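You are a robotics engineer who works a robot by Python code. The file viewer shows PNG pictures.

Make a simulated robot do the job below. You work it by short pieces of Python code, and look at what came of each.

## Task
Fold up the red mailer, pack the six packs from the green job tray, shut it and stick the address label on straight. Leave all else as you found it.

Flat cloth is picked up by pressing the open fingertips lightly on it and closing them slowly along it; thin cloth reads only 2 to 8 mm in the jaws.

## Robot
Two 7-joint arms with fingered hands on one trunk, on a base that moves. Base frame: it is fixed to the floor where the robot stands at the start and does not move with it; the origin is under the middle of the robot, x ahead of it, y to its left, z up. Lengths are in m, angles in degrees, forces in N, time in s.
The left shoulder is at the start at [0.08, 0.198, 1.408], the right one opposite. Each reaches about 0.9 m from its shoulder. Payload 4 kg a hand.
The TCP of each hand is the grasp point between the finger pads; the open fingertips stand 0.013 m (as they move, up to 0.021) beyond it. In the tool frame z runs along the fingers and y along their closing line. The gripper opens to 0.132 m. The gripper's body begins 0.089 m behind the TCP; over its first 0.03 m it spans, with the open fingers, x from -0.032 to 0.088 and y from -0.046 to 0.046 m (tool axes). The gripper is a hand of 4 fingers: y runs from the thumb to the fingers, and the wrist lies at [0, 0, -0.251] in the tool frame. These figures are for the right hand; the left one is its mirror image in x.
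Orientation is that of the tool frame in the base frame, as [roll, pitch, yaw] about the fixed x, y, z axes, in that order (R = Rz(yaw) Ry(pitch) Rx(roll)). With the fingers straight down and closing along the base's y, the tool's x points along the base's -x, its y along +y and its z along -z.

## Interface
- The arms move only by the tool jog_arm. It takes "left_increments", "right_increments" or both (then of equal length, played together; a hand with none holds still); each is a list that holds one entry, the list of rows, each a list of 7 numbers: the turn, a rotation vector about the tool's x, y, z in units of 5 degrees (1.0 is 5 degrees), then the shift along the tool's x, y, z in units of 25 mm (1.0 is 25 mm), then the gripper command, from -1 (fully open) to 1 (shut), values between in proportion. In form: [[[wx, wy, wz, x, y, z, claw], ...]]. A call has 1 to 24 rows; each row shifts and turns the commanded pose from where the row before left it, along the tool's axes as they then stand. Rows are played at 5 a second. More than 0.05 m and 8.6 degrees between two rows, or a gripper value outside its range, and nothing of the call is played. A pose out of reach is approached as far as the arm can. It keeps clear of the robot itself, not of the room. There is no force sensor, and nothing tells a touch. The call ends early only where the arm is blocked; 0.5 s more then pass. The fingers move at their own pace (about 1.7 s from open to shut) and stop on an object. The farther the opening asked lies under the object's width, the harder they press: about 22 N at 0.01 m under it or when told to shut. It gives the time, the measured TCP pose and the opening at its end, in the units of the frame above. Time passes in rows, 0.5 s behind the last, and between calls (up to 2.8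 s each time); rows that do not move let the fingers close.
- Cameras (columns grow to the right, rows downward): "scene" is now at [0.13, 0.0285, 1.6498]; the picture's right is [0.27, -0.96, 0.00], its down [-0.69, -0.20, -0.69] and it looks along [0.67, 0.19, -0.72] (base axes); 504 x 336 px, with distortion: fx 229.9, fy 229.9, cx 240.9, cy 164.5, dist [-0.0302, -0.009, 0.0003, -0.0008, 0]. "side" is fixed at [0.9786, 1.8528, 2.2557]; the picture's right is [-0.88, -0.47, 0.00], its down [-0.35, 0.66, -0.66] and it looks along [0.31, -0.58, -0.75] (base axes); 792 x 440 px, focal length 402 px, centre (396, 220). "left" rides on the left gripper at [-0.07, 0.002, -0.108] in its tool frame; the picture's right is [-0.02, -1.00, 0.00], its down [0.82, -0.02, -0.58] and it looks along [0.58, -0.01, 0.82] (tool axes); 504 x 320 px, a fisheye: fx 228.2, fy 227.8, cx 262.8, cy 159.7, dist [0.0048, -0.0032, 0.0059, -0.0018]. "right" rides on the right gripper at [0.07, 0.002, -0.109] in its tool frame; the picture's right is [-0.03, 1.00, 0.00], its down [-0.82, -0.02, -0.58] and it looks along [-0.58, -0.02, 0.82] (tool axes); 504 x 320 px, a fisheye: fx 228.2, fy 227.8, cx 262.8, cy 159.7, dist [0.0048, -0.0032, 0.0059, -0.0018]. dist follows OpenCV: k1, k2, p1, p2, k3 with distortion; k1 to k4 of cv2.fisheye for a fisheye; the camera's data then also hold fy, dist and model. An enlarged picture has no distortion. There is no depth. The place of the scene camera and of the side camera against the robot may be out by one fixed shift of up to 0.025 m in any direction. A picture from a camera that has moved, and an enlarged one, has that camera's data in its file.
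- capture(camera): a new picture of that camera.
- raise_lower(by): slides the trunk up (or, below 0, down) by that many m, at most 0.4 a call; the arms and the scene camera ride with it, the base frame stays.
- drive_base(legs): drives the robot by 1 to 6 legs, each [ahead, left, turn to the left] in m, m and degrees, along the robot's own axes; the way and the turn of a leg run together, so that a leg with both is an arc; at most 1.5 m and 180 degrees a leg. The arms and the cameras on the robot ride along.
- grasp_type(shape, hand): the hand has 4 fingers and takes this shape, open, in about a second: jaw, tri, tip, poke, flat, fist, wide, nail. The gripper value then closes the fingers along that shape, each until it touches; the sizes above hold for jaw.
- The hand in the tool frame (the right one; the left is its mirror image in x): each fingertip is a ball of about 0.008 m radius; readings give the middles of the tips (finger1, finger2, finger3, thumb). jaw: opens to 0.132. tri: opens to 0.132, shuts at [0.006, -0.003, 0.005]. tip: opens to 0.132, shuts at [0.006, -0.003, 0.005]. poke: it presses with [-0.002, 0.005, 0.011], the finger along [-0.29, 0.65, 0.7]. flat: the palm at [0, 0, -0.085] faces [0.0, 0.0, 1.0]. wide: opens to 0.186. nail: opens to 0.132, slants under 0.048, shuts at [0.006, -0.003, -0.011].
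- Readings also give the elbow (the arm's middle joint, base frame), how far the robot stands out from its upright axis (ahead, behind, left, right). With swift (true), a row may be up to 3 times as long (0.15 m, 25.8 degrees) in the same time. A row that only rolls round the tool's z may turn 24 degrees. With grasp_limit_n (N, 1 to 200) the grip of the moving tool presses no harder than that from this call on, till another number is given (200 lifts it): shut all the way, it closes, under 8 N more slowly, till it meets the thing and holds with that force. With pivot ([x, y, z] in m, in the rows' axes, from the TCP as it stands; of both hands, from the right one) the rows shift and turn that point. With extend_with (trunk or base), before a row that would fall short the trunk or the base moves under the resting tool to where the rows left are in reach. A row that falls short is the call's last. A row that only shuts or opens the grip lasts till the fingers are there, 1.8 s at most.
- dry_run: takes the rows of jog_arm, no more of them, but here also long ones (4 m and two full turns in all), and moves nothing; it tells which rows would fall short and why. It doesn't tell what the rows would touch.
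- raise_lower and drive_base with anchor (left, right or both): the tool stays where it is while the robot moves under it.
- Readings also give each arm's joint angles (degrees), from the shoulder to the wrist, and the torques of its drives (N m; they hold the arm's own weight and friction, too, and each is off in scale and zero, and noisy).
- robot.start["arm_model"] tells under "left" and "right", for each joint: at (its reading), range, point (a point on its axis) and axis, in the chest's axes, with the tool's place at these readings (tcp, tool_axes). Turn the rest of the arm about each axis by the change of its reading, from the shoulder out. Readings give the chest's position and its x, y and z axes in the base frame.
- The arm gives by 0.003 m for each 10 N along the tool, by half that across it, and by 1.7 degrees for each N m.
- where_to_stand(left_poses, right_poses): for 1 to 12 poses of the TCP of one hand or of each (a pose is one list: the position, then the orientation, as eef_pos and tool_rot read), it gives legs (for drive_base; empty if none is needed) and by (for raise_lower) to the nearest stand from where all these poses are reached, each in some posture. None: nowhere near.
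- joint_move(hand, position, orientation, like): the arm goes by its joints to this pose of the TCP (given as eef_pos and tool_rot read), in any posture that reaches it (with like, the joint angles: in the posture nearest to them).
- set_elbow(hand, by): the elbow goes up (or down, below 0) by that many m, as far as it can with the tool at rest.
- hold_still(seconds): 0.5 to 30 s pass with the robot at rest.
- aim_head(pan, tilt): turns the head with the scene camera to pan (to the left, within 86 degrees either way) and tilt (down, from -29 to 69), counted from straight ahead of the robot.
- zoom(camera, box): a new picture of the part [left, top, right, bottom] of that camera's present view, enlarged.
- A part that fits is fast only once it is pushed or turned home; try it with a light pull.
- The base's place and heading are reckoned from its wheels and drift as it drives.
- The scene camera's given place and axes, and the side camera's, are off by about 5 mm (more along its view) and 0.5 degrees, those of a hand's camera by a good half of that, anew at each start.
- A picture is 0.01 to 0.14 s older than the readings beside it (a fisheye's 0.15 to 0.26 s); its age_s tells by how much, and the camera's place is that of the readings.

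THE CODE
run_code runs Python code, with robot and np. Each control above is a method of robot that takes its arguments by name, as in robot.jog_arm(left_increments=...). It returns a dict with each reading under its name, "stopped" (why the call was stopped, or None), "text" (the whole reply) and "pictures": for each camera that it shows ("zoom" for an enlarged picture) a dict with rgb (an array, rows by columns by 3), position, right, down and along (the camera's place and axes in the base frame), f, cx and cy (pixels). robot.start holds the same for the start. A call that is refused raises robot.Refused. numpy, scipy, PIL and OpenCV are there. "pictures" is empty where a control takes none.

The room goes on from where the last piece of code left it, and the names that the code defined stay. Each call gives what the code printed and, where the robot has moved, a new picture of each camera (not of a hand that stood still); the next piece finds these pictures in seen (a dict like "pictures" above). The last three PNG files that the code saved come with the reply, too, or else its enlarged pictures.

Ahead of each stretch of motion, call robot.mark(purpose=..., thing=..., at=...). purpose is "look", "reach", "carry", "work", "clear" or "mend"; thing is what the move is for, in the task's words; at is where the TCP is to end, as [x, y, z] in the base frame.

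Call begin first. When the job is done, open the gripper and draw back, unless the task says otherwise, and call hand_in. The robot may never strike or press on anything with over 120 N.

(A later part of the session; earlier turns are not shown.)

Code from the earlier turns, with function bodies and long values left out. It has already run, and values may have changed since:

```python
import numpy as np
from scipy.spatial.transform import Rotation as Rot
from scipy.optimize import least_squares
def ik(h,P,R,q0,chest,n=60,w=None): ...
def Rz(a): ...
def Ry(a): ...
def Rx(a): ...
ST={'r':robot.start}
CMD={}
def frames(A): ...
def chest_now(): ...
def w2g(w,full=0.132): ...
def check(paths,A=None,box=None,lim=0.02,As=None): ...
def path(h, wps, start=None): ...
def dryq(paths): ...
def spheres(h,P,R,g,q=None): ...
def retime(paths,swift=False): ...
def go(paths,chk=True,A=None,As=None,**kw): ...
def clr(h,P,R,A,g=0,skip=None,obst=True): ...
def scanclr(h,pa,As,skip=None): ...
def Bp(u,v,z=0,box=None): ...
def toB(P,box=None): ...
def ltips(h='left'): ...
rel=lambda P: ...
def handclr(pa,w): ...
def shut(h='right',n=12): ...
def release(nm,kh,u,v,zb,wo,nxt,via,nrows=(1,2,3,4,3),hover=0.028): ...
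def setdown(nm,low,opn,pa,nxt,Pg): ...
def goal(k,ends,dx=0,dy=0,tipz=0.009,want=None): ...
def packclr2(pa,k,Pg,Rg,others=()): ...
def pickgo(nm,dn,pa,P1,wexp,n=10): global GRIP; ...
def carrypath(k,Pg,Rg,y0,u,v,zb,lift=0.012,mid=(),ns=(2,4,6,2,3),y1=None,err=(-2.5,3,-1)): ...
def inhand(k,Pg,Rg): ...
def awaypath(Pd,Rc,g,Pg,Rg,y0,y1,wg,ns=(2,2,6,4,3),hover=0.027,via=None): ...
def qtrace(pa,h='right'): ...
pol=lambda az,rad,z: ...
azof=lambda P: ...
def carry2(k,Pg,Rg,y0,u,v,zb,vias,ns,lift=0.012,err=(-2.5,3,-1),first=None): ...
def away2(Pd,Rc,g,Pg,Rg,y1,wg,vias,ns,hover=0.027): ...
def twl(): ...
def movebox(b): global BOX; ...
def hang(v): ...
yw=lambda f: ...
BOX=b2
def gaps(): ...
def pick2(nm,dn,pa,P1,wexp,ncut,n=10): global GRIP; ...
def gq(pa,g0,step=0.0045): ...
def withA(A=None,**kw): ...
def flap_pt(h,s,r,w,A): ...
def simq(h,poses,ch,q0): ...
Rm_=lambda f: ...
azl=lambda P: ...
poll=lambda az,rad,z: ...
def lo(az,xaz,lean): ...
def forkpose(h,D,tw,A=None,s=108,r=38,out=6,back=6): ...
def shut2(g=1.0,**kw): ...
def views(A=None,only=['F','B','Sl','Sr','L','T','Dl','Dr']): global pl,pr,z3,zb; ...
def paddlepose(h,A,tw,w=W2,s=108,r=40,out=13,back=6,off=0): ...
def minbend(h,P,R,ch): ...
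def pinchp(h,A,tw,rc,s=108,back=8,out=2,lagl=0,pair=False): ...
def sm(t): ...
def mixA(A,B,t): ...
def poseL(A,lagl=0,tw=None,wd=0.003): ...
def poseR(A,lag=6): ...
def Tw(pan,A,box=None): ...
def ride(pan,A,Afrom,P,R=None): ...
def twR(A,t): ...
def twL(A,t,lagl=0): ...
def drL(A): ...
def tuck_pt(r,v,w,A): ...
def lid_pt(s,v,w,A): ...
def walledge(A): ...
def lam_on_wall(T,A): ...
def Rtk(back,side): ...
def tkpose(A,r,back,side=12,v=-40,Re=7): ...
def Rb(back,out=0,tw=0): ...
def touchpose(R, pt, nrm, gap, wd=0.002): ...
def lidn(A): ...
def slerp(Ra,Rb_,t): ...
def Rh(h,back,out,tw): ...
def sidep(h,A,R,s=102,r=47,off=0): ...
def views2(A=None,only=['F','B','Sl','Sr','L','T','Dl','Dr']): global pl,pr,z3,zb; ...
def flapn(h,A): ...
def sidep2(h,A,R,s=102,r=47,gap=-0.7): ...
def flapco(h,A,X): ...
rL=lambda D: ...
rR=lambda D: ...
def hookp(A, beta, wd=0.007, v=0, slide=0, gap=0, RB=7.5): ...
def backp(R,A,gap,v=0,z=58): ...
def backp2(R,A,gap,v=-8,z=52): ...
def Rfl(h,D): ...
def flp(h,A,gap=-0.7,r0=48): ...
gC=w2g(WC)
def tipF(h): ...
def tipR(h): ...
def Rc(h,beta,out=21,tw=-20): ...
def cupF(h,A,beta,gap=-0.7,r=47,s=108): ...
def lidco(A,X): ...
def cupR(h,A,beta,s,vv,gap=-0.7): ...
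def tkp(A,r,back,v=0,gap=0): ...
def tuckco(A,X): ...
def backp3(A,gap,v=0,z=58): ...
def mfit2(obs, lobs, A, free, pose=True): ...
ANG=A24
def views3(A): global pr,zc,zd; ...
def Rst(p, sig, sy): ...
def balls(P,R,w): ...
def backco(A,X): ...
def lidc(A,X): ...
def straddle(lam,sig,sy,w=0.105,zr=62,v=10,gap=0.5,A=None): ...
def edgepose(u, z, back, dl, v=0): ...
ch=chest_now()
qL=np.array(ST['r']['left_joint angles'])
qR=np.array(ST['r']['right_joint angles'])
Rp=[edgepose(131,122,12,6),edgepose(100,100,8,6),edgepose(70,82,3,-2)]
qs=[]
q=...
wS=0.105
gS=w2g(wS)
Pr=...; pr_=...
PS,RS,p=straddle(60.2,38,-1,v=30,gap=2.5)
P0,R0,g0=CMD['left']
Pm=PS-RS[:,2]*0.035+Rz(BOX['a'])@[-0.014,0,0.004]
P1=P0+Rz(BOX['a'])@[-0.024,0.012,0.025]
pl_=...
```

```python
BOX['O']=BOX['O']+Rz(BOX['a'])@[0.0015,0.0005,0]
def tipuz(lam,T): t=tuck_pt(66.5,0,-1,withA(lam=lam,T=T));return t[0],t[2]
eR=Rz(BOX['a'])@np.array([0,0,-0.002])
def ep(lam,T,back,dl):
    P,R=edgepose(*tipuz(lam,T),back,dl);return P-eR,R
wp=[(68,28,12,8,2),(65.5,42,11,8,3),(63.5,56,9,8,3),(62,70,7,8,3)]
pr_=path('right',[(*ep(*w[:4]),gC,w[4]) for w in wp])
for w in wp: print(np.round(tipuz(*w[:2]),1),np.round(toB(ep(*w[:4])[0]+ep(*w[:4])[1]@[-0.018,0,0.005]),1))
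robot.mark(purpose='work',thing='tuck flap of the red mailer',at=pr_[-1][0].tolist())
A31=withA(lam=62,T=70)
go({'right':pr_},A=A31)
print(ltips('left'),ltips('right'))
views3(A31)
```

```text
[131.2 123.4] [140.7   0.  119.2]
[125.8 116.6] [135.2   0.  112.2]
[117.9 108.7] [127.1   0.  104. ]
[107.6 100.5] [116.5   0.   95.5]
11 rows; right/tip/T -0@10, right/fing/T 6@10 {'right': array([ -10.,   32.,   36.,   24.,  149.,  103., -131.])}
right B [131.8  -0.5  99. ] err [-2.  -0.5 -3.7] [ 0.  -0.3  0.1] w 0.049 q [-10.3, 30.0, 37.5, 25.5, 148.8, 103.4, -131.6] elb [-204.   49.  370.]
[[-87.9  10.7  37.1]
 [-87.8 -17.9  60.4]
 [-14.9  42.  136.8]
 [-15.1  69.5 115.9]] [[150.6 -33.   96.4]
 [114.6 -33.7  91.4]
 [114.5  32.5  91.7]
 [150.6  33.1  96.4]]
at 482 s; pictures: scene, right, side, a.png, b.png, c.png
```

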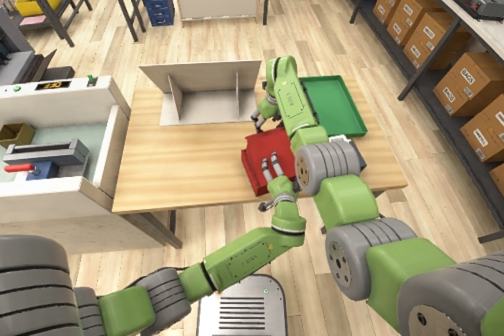

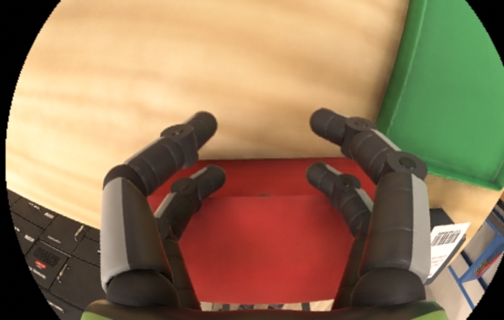

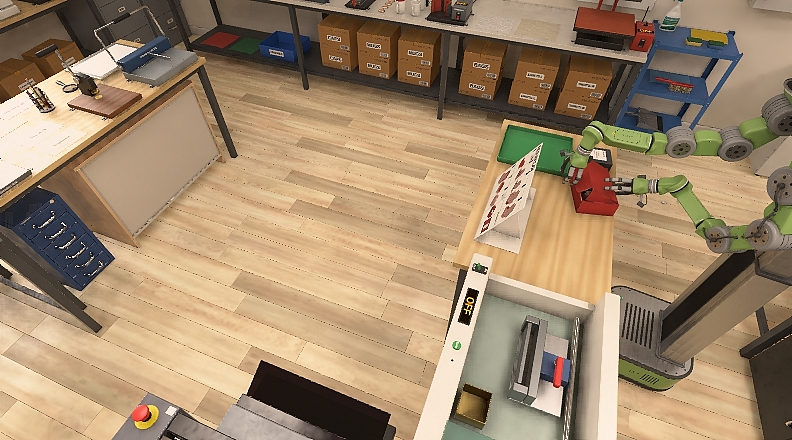

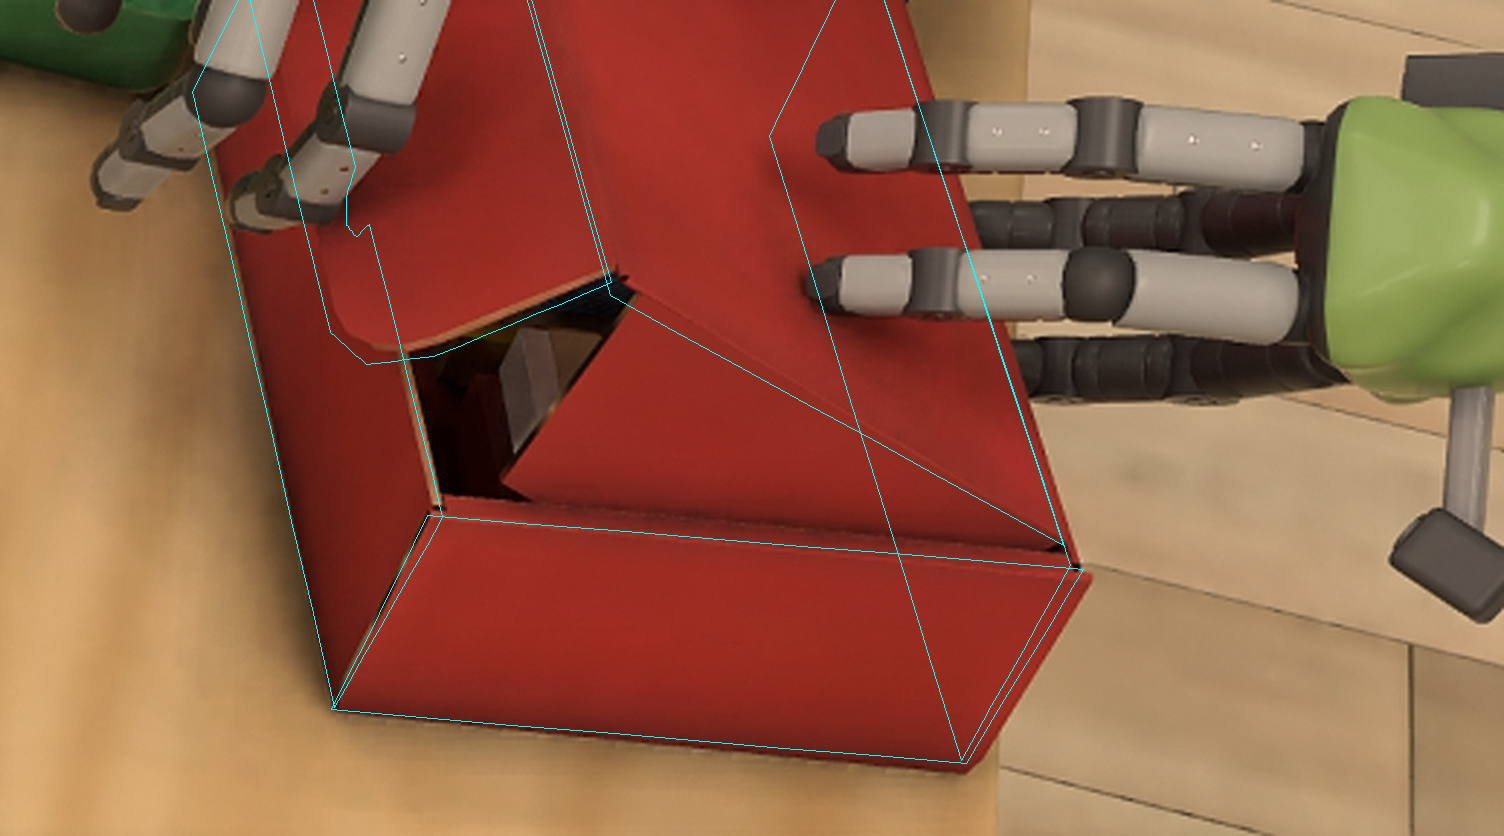

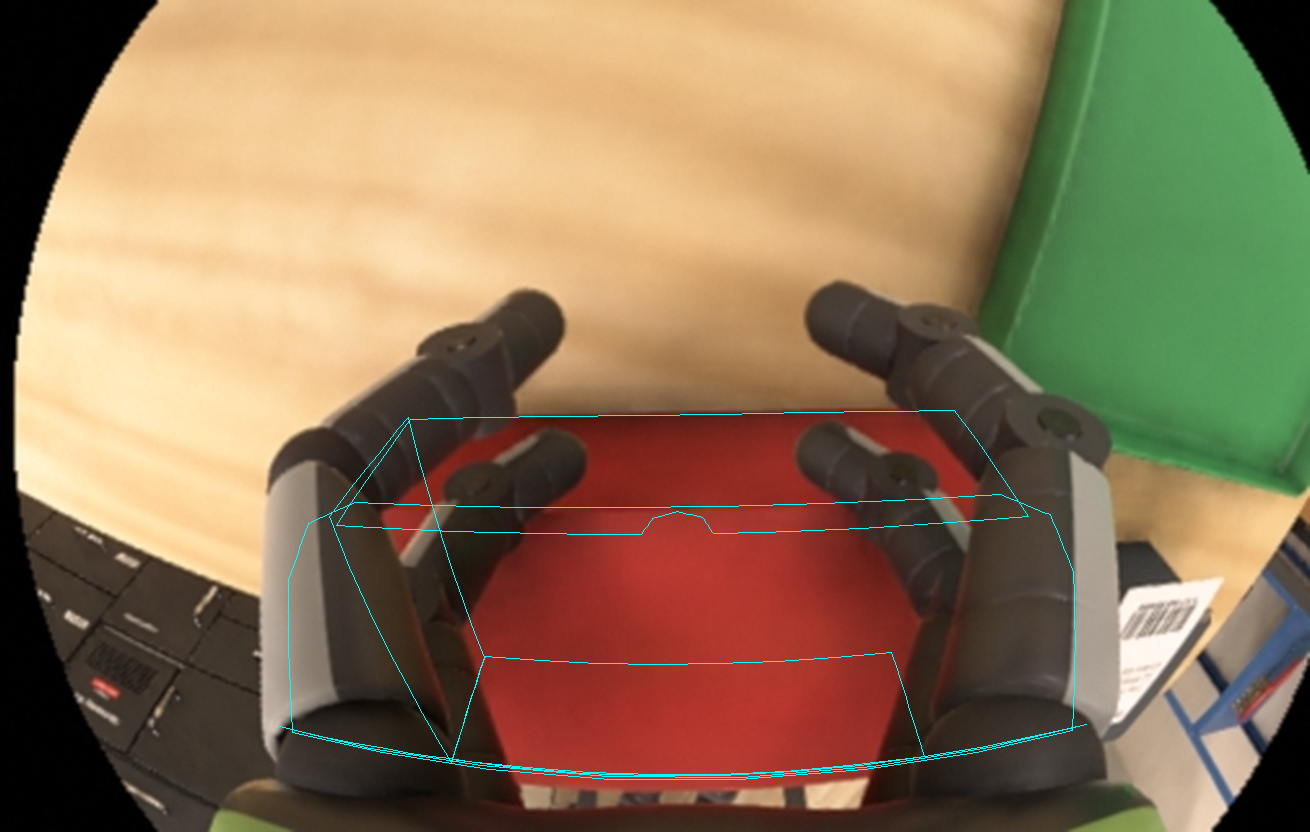

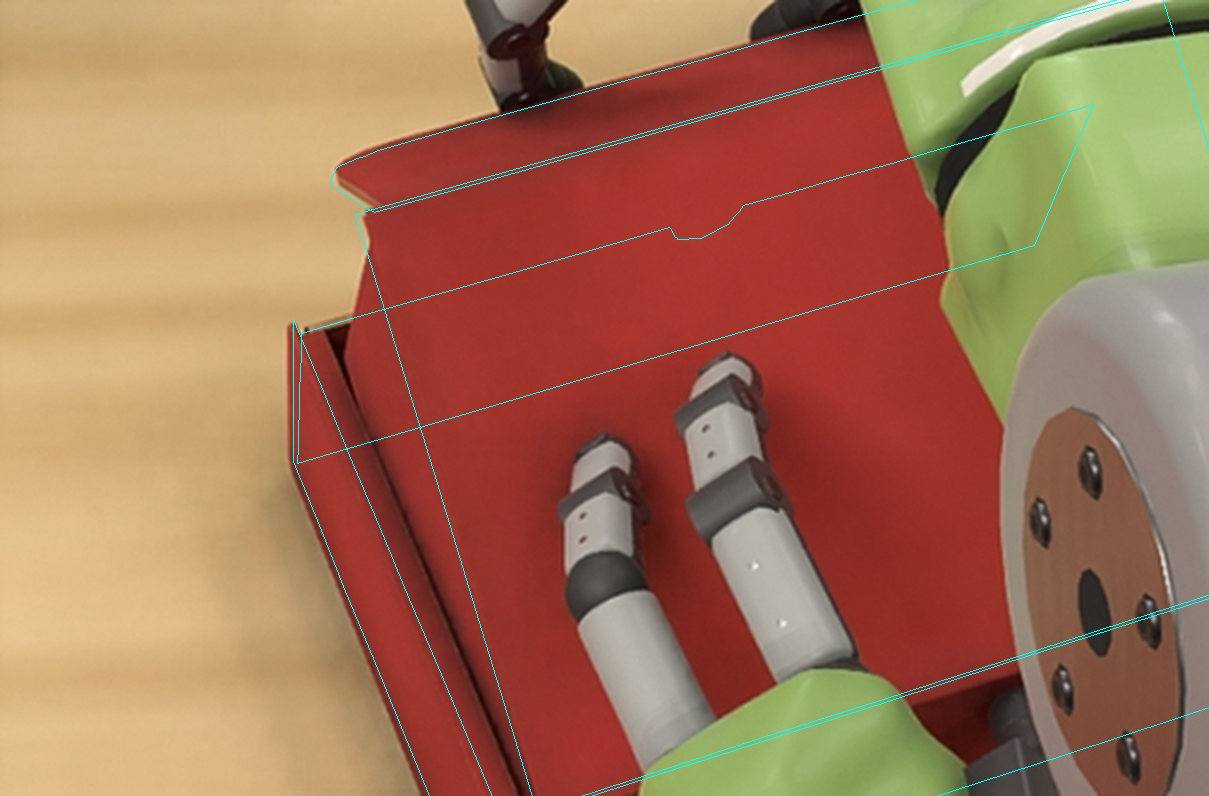

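```python
eR=Rz(BOX['a'])@np.array([-0.0015,0,-0.0035])
def bp(u,z,back,v=0):
    R=Rtk(back,0);return Bp(u,v,z)-R@np.array([-0.018,0,0.005])-eR,R
wp=[(103,87,5.5,3),(90,85,3.5,3),(78.5,84.5,2,4)]
pr_=path('right',[(*bp(*w[:3]),gC,w[3]) for w in wp])
A32=withA(lam=60.5,T=107);print(tipuz(60.5,107))
go({'right':pr_},A=A32)
print(ltips('left'),ltips('right'))
views3(A32)
```

```text
(70.64316707854184, 83.63419919929697)
10 rows; right/tip/T 1@9, right/fing/T 3@9, right/tip/F 7@9 {'right': array([ -10.,   26.,   42.,   24.,  145.,  110., -135.])}
right B [96.4  0.8 89.5] err [-1.4  0.8 -4.1] [ 0.1 -0.1 -0. ] w 0.05 q [-10.2, 24.5, 43.1, 25.3, 144.7, 110.4, -135.0] elb [-218.   53.  362.]
[[-85.3  11.3  39.1]
 [-85.9 -18.3  61.7]
 [-13.5  41.7 137.2]
 [-13.1  70.8 115.5]] [[114.9 -31.7  85.1]
 [ 78.4 -32.3  84.5]
 [ 78.5  33.8  83.9]
 [114.9  34.4  85.2]]
at 484 s; pictures: scene, right, side, a.png, b.png, c.png
```

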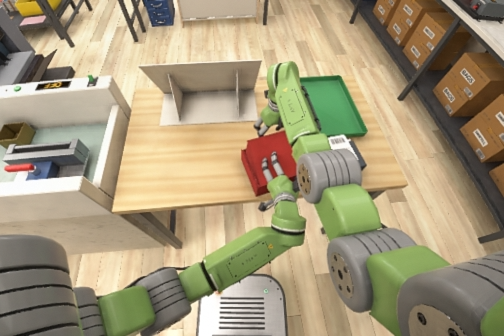

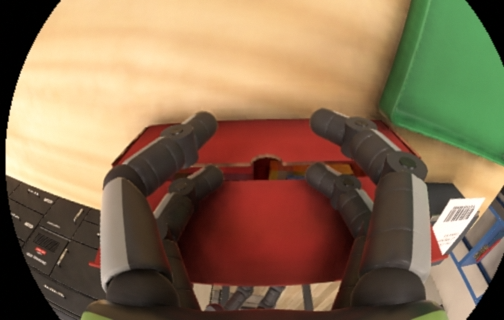

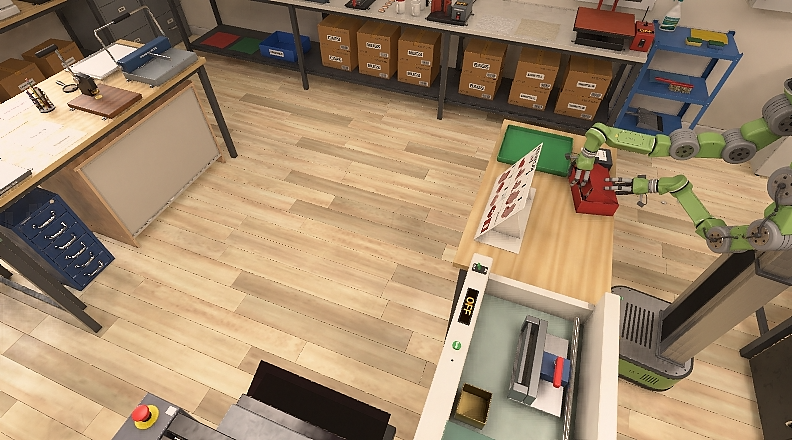

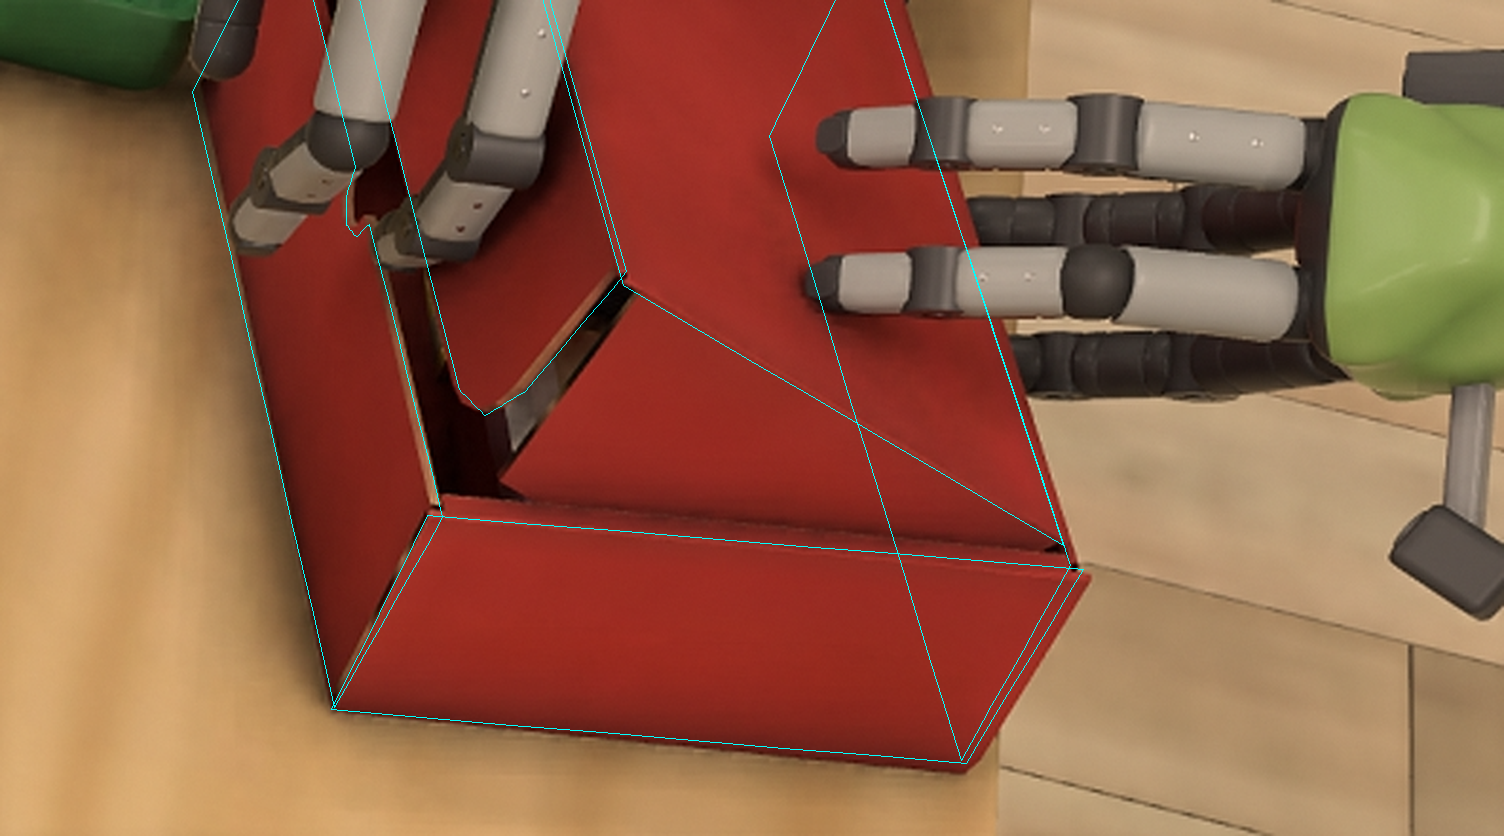

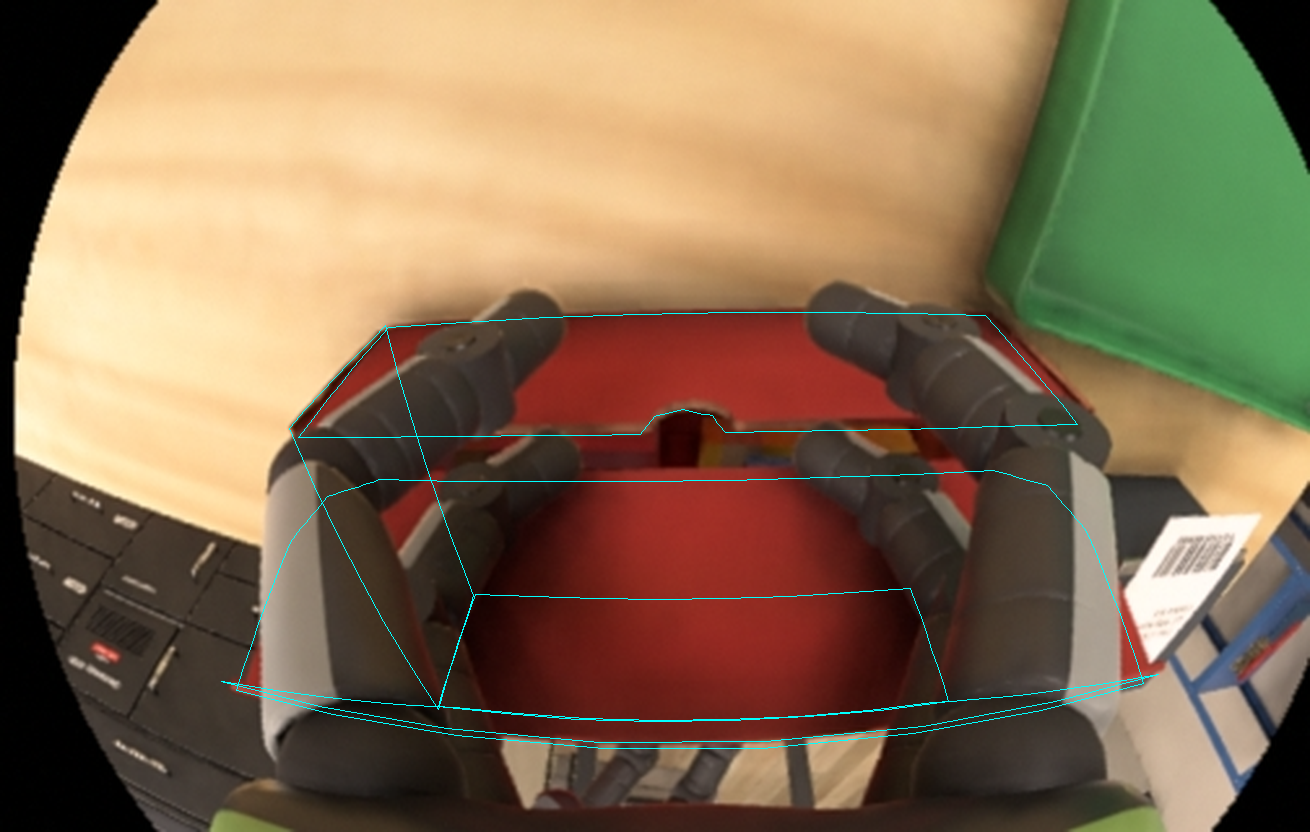

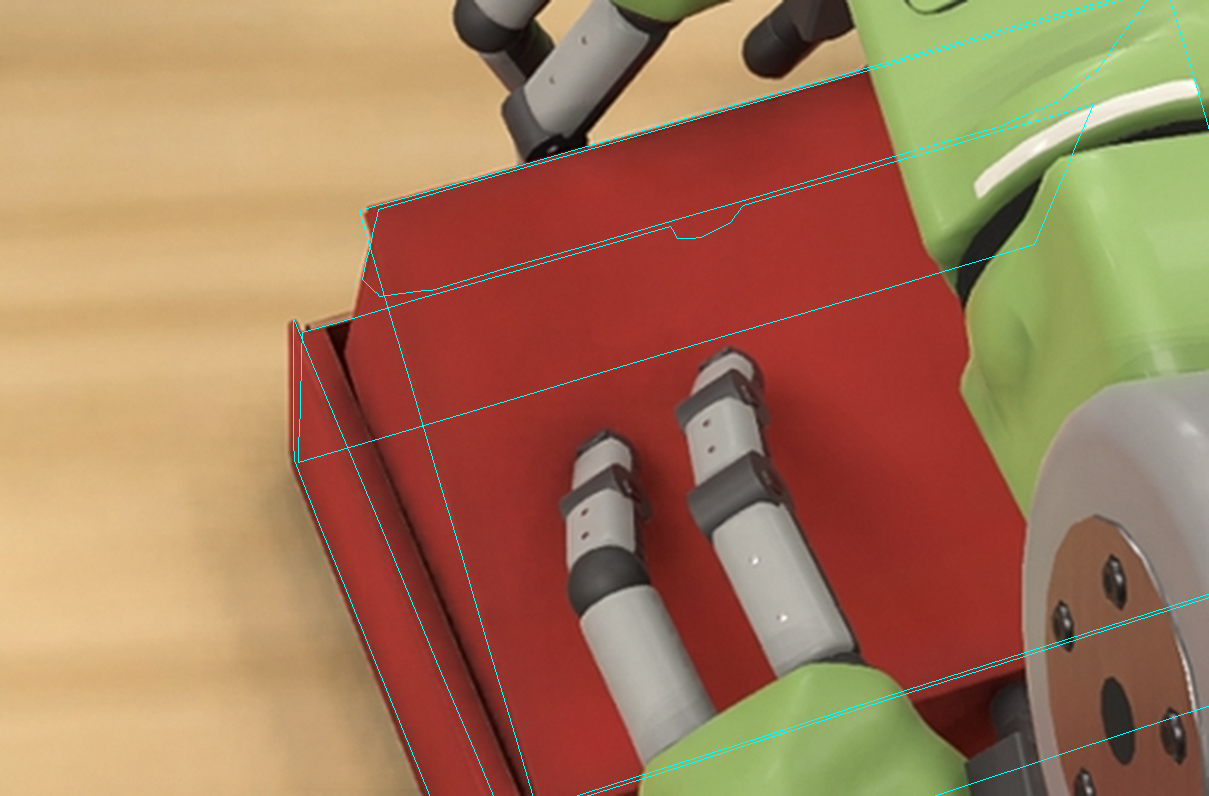

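```python
P0,R0,g0=CMD['left']
pl_=path('left',[(P0+[0,0,-0.017],R0,g0,8)])
pr_=path('right',[(*bp(78.5,84.5,0.5),gC,4),(*bp(81,85,-0.5),gC,4)])
A33=withA(lam=69,T=104);print(tipuz(69,104))
robot.mark(purpose='work',thing='lid of the red mailer',at=pl_[-1][0].tolist())
go({'left':pl_,'right':pr_},A=A33)
print(ltips('left'),ltips('right'))
views3(A33)
```

```text
(74.12246495920343, 61.84197275738779)
8 rows; left/tip/L -7@7, right/tip/T -1@1, right/fing/T 0@0, left/tip/B 1@7, right/fing/L 3@0, right/tip/F 7@1 {'left': array([-60., -18.,  38.,  67., -39., -68., -43.]), 'right': array([ -11.,   32.,   38.,   21.,  144.,  111., -135.])}
left B [-53.5  27.2  79.2] err [ 3.6 -2.3  4.8] [ 0.2 -0.5 -0. ] w 0.1049 q [-59.9, -17.2, 38.1, 67.3, -39.3, -68.5, -43.6] elb [-316.  418.  239.]
right B [97.5 -0.2 90.8] err [-3.  -0.2 -2.5] [ 0.2 -0.4  0.1] w 0.049 q [-10.2, 29.3, 39.6, 22.0, 144.1, 111.0, -135.3] elb [-204.   48.  371.]
[[-86.1   9.6  26.8]
 [-86.7 -19.   48.3]
 [-12.9  41.2 126.1]
 [-11.8  69.6 105.2]] [[115.9 -32.6  85.7]
 [ 80.3 -33.7  84.8]
 [ 79.4  32.8  85.9]
 [115.8  33.5  85.9]]
at 486 s; pictures: scene, left, side, a.png, b.png, c.png
```

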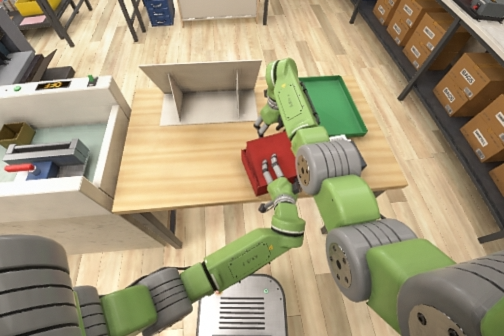

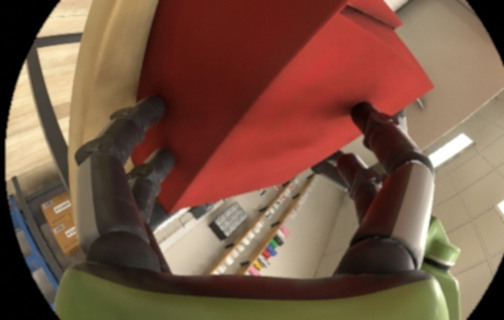

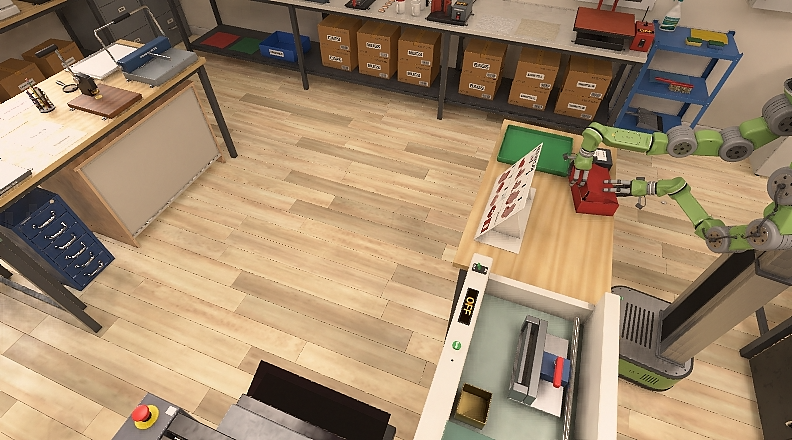

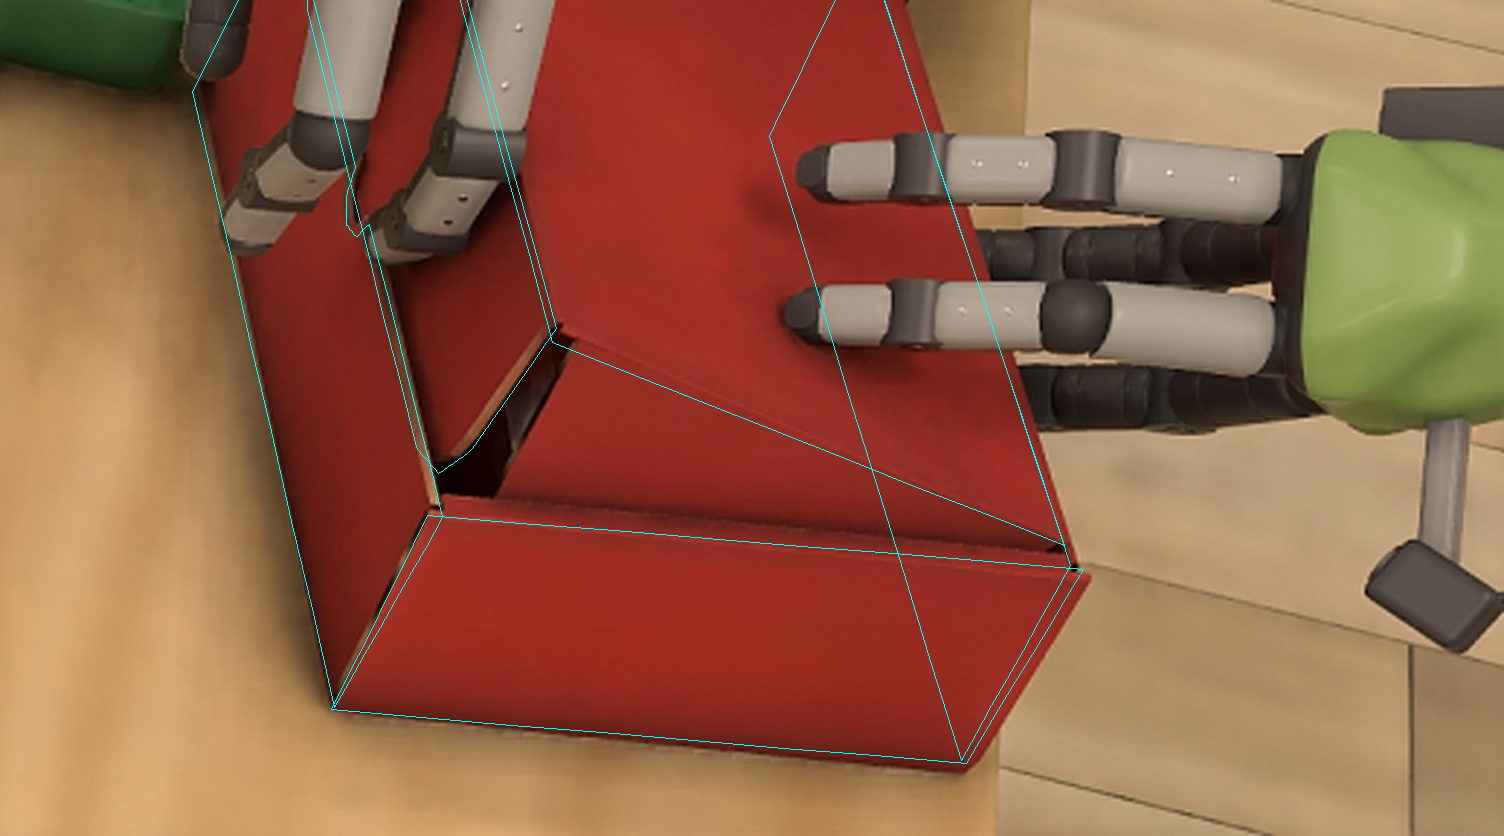

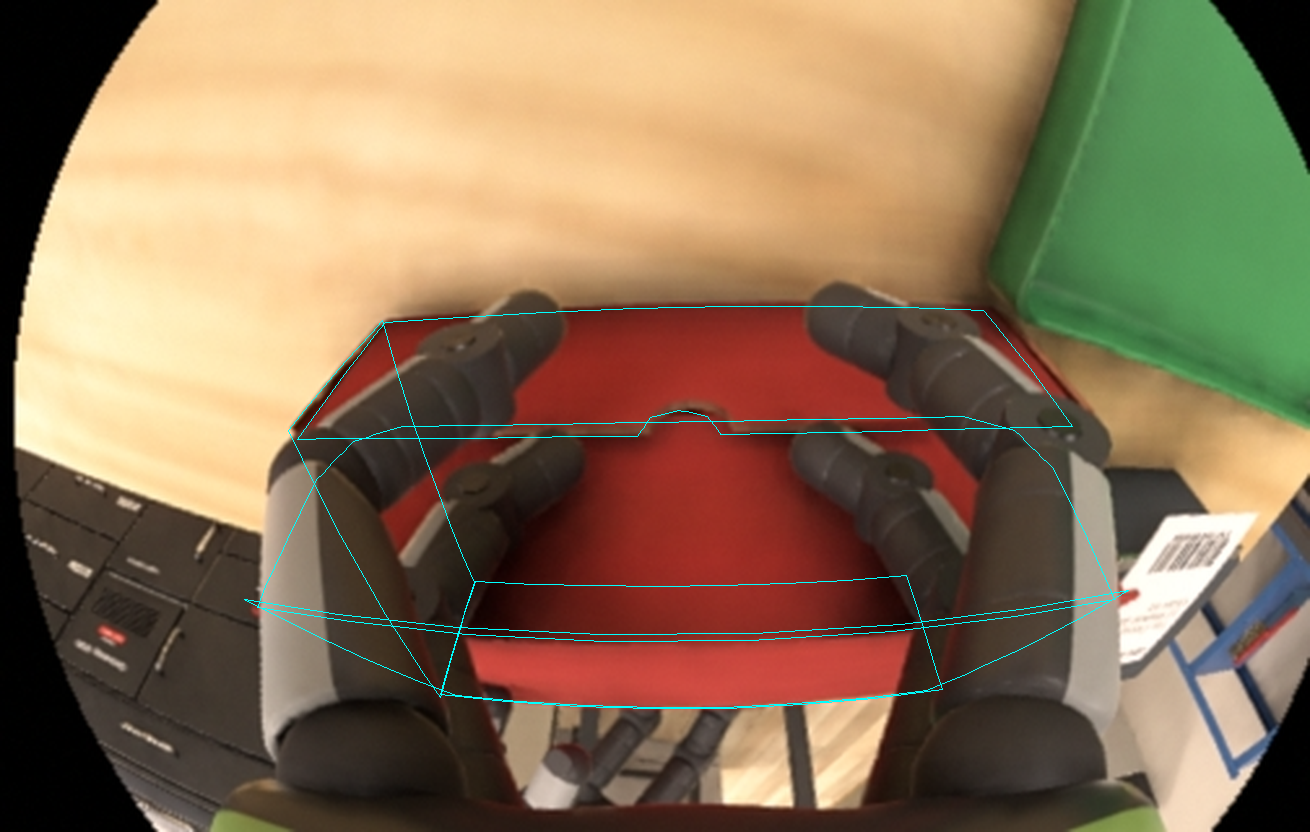

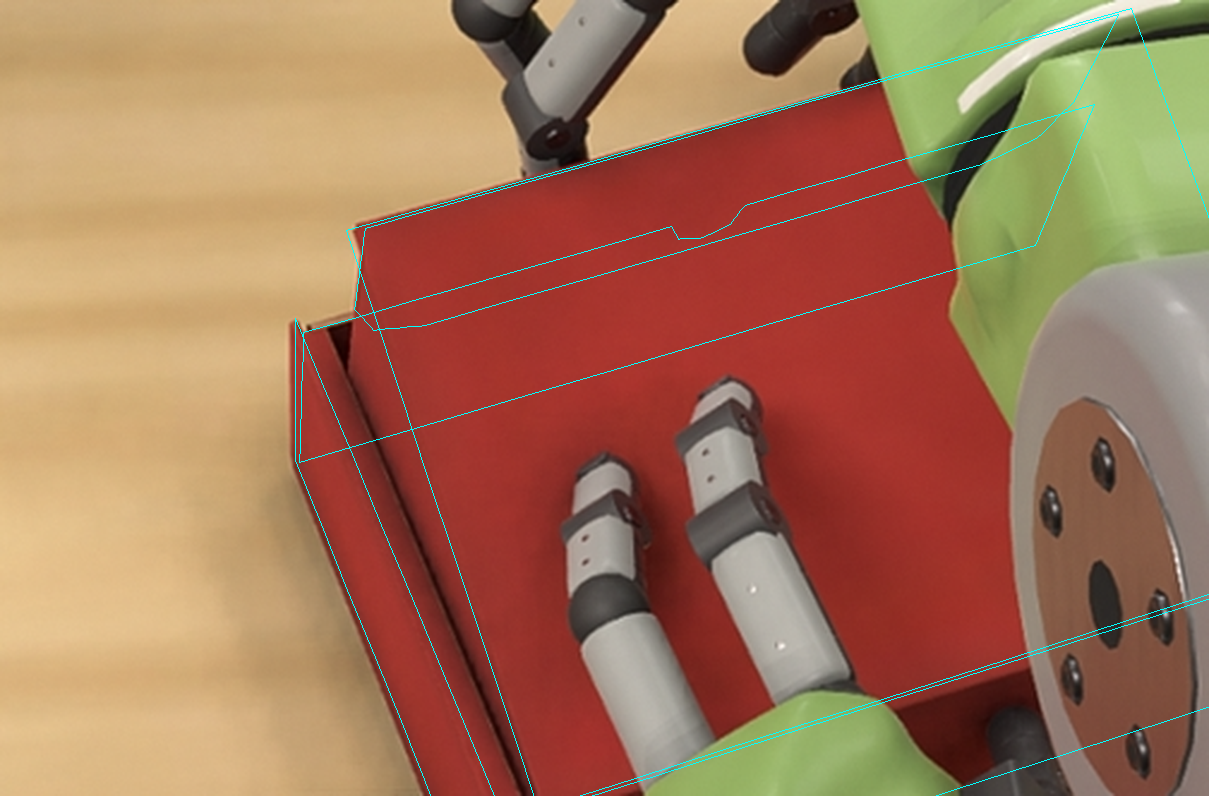

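```python
ANG.update(withA(lam=68,T=103))
wp=[(90,93,1,2),(88,132,7,4),(74,147,11,2),(57,141,13,2),(56,112,12,5)]
pr_=path('right',[(*bp(*w[:3]),gC,w[3]) for w in wp])
P0,R0,g0=CMD['left']
PL2=P0-R0[:,2]*0.03+Rz(BOX['a'])@[-0.012,0.01,0.005]
pl_=path('left',[(None,None,None,9),(PL2,R0,g0,6)])
As=[ANG]*11+[withA(lam=l,T=t) for l,t in((70,102),(73,100),(76,98),(77,98))]
check({'left':pl_,'right':pr_},As=As);scanclr('right',pr_,As);scanclr('left',pl_,As);qtrace(pr_);print(dryq({'left':pl_,'right':pr_}))
print(simq('right',[bp(56,79,12)],chest_now(),ST['r']['right_joint angles']))
```

```text
15 rows; left/tip/L -8@0, left/tip/B 1@0, right/tip/L 2@14, right/tip/T 3@10 {'left': array([-65., -25.,  41.,  74., -36., -76., -41.]), 'right': array([  -9.,    5.,   59.,   40.,  146.,  111., -137.])}
0:T8 1:T11 2:T12 3:T14 4:T15 5:T16 6:T15 7:T13 8:T9 9:L6 10:L3 11:L3 12:L6 13:L7 14:L2
0:L-8 1:L-8 2:L-8 3:L-8 4:L-8 5:L-8 6:L-8 7:L-8 8:L-8 9:L-7 10:L-3 11:L4 12:L13 13:L22 14:L29
radius/q2 569/33 572/33 571/30 571/27 570/24 569/21 563/17 555/11 544/7 538/4 537/4 537/4 537/4 537/4 537/5
every row is in reach
[([-9, 5, 55, 39, 149, 105, -134], 0, 0)]
at 486 s; pictures: scene, side
```

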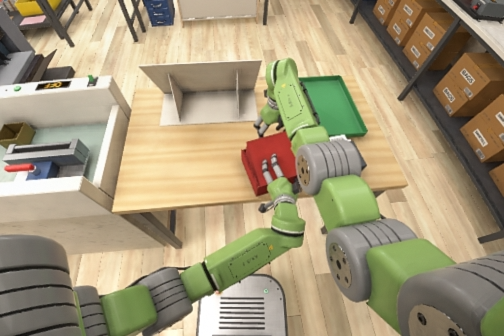

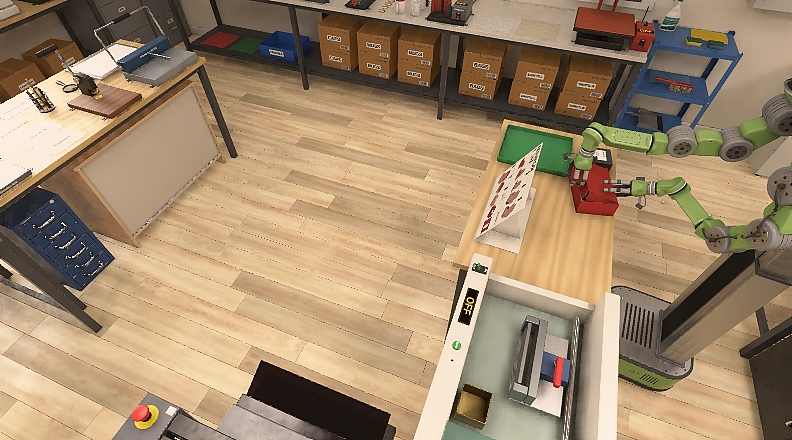

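```python
robot.mark(purpose='work',thing='lid of the red mailer',at=bp(56,80,12)[0].tolist())
go({'left':pl_,'right':pr_},chk=False)
A34=withA(lam=77,T=98)
print(ltips('right'))
views3(A34)
```

```text
left B [-88.6  48.5  93. ] err [ 4.5 -2.1 -0.6] [-0.  -0.1  0.1] w 0.1049 q [-65.1, -24.0, 40.8, 74.6, -36.4, -76.0, -40.9] elb [-319.  448.  239.]
right B [ 72.4   0.3 119.7] err [-1.6  0.3 -4.4] [ 0.3 -0.4 -0.1] w 0.0498 q [-8.8, 2.1, 61.4, 39.5, 146.5, 110.7, -136.2] elb [-283.   59.  331.]
[[ 91.3 -32.2 118.6]
 [ 56.7 -31.5 111.2]
 [ 55.9  33.4 111.1]
 [ 91.4  33.9 118.9]]
at 490 s; pictures: scene, right, left, side, a.png, b.png, c.png
```

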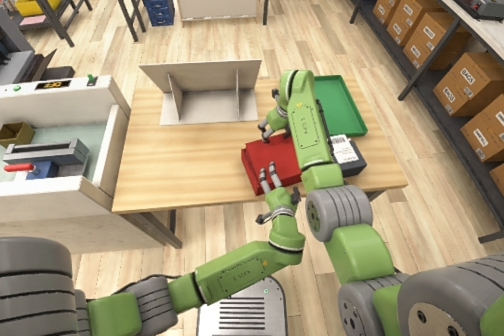

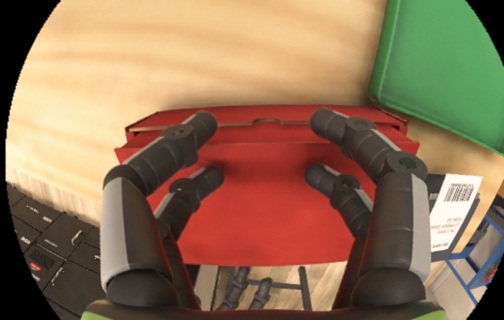

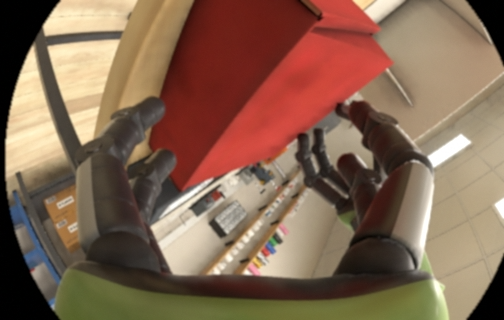

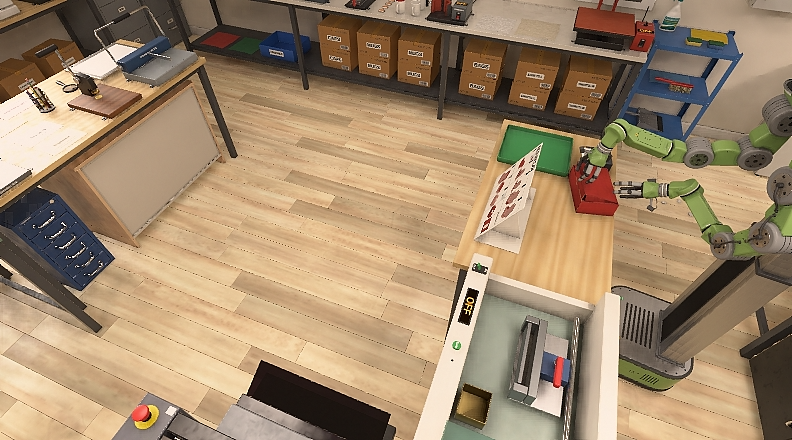

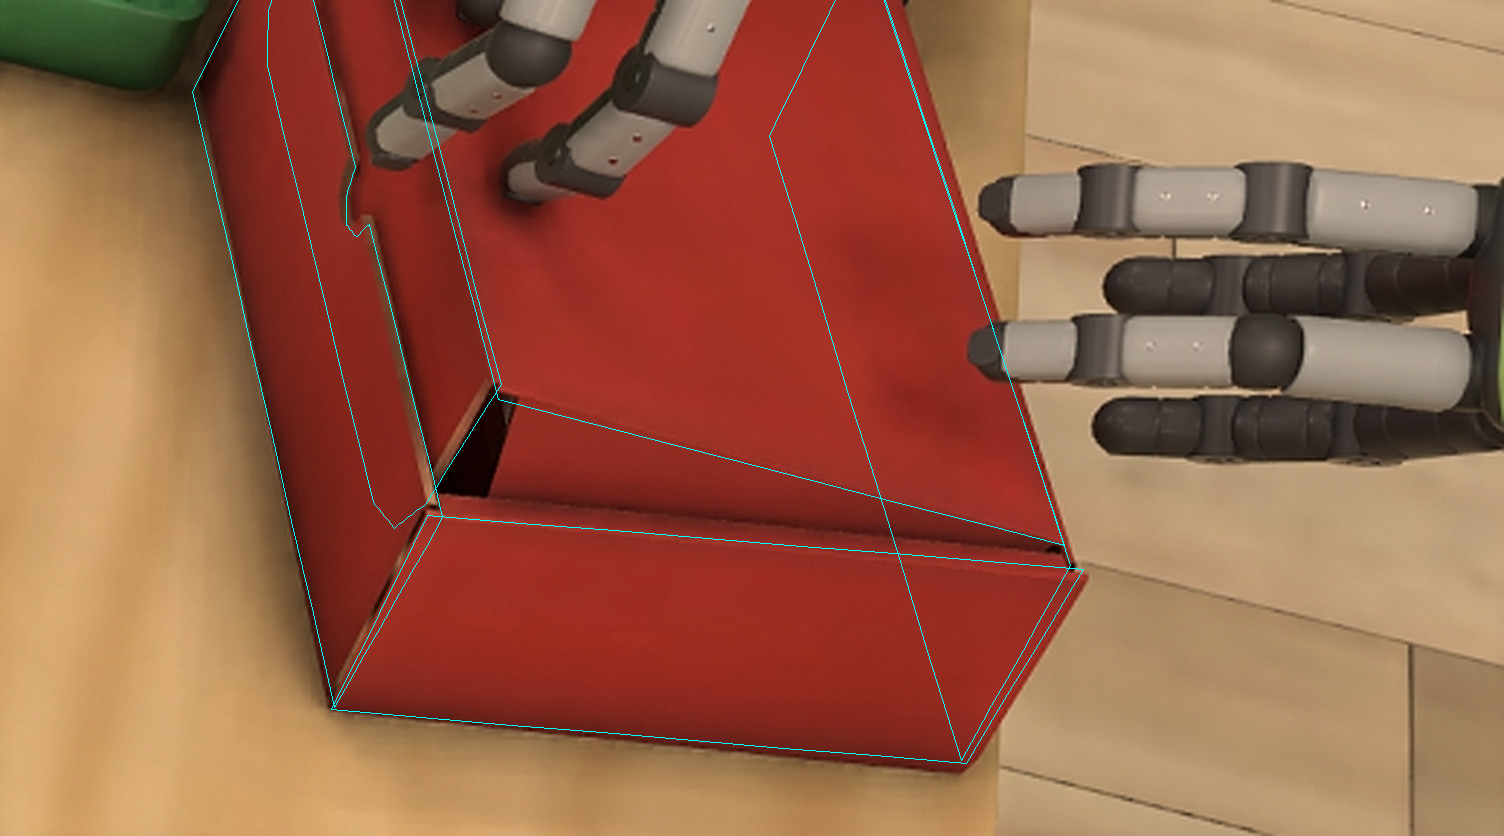

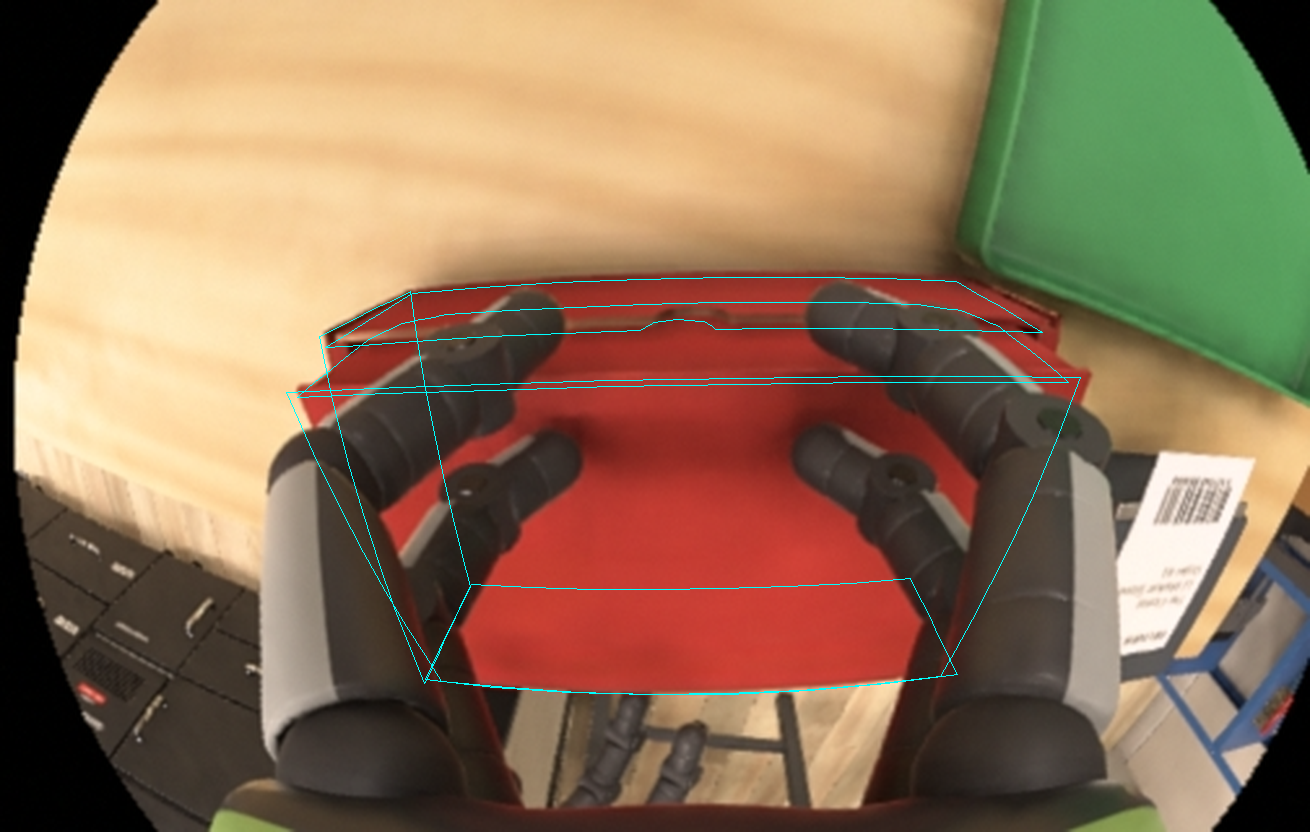

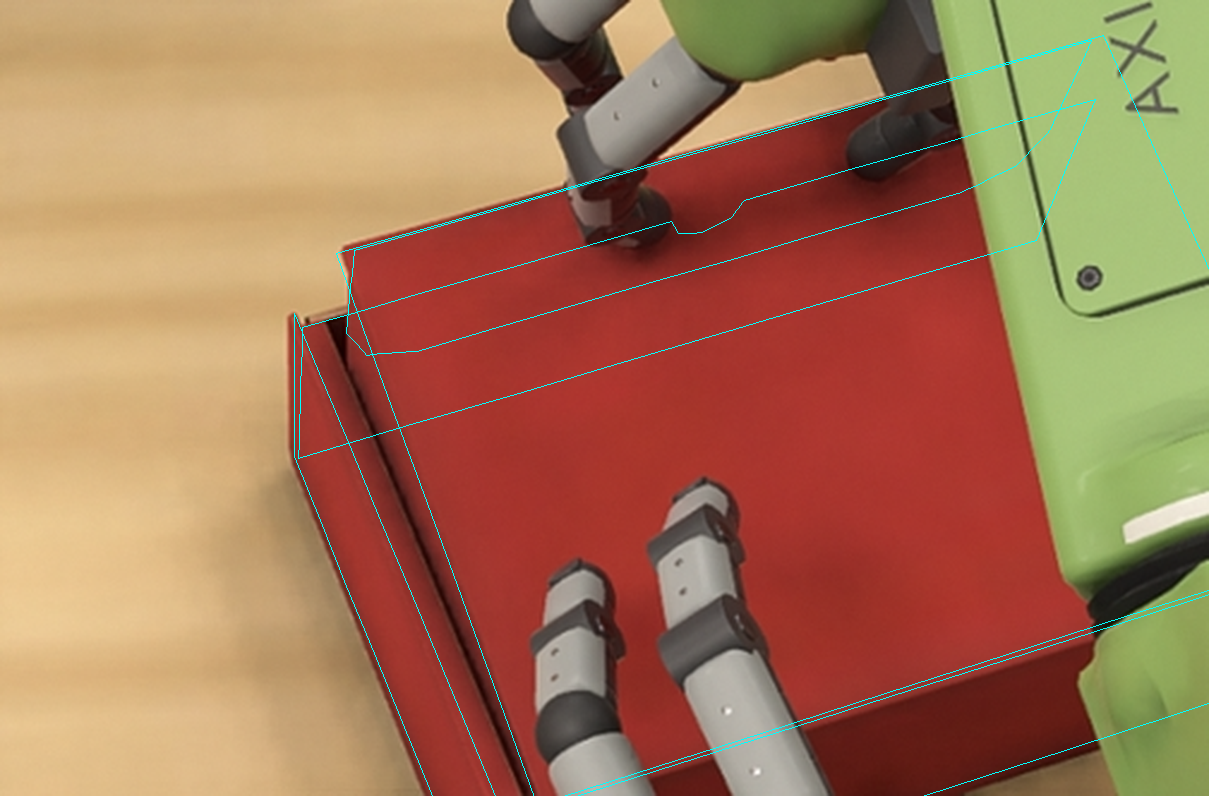

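```python
pr_=path('right',[(*bp(59,84,12),gC,5),(*bp(59.5,78,12),gC,3)])
A35=withA(lam=90,T=90)
go({'right':pr_},A=A35)
print(ltips('right'))
views3(A35)
```

```text
8 rows; right/tip/L -0@7 {'right': array([  -9.,    5.,   56.,   38.,  149.,  105., -133.])}
right B [73.8 -0.1 88.2] err [-3.8 -0.1 -1.9] [-0.  -0.1 -0. ] w 0.0498 q [-9.0, 3.9, 56.0, 38.8, 149.1, 104.9, -133.3] elb [-284.   55.  323.]
[[ 92.7 -32.6  87.1]
 [ 57.6 -33.   79.9]
 [ 57.1  32.9  79.5]
 [ 92.7  33.5  87.1]]
at 492 s; pictures: scene, right, side, a.png, b.png, c.png
```

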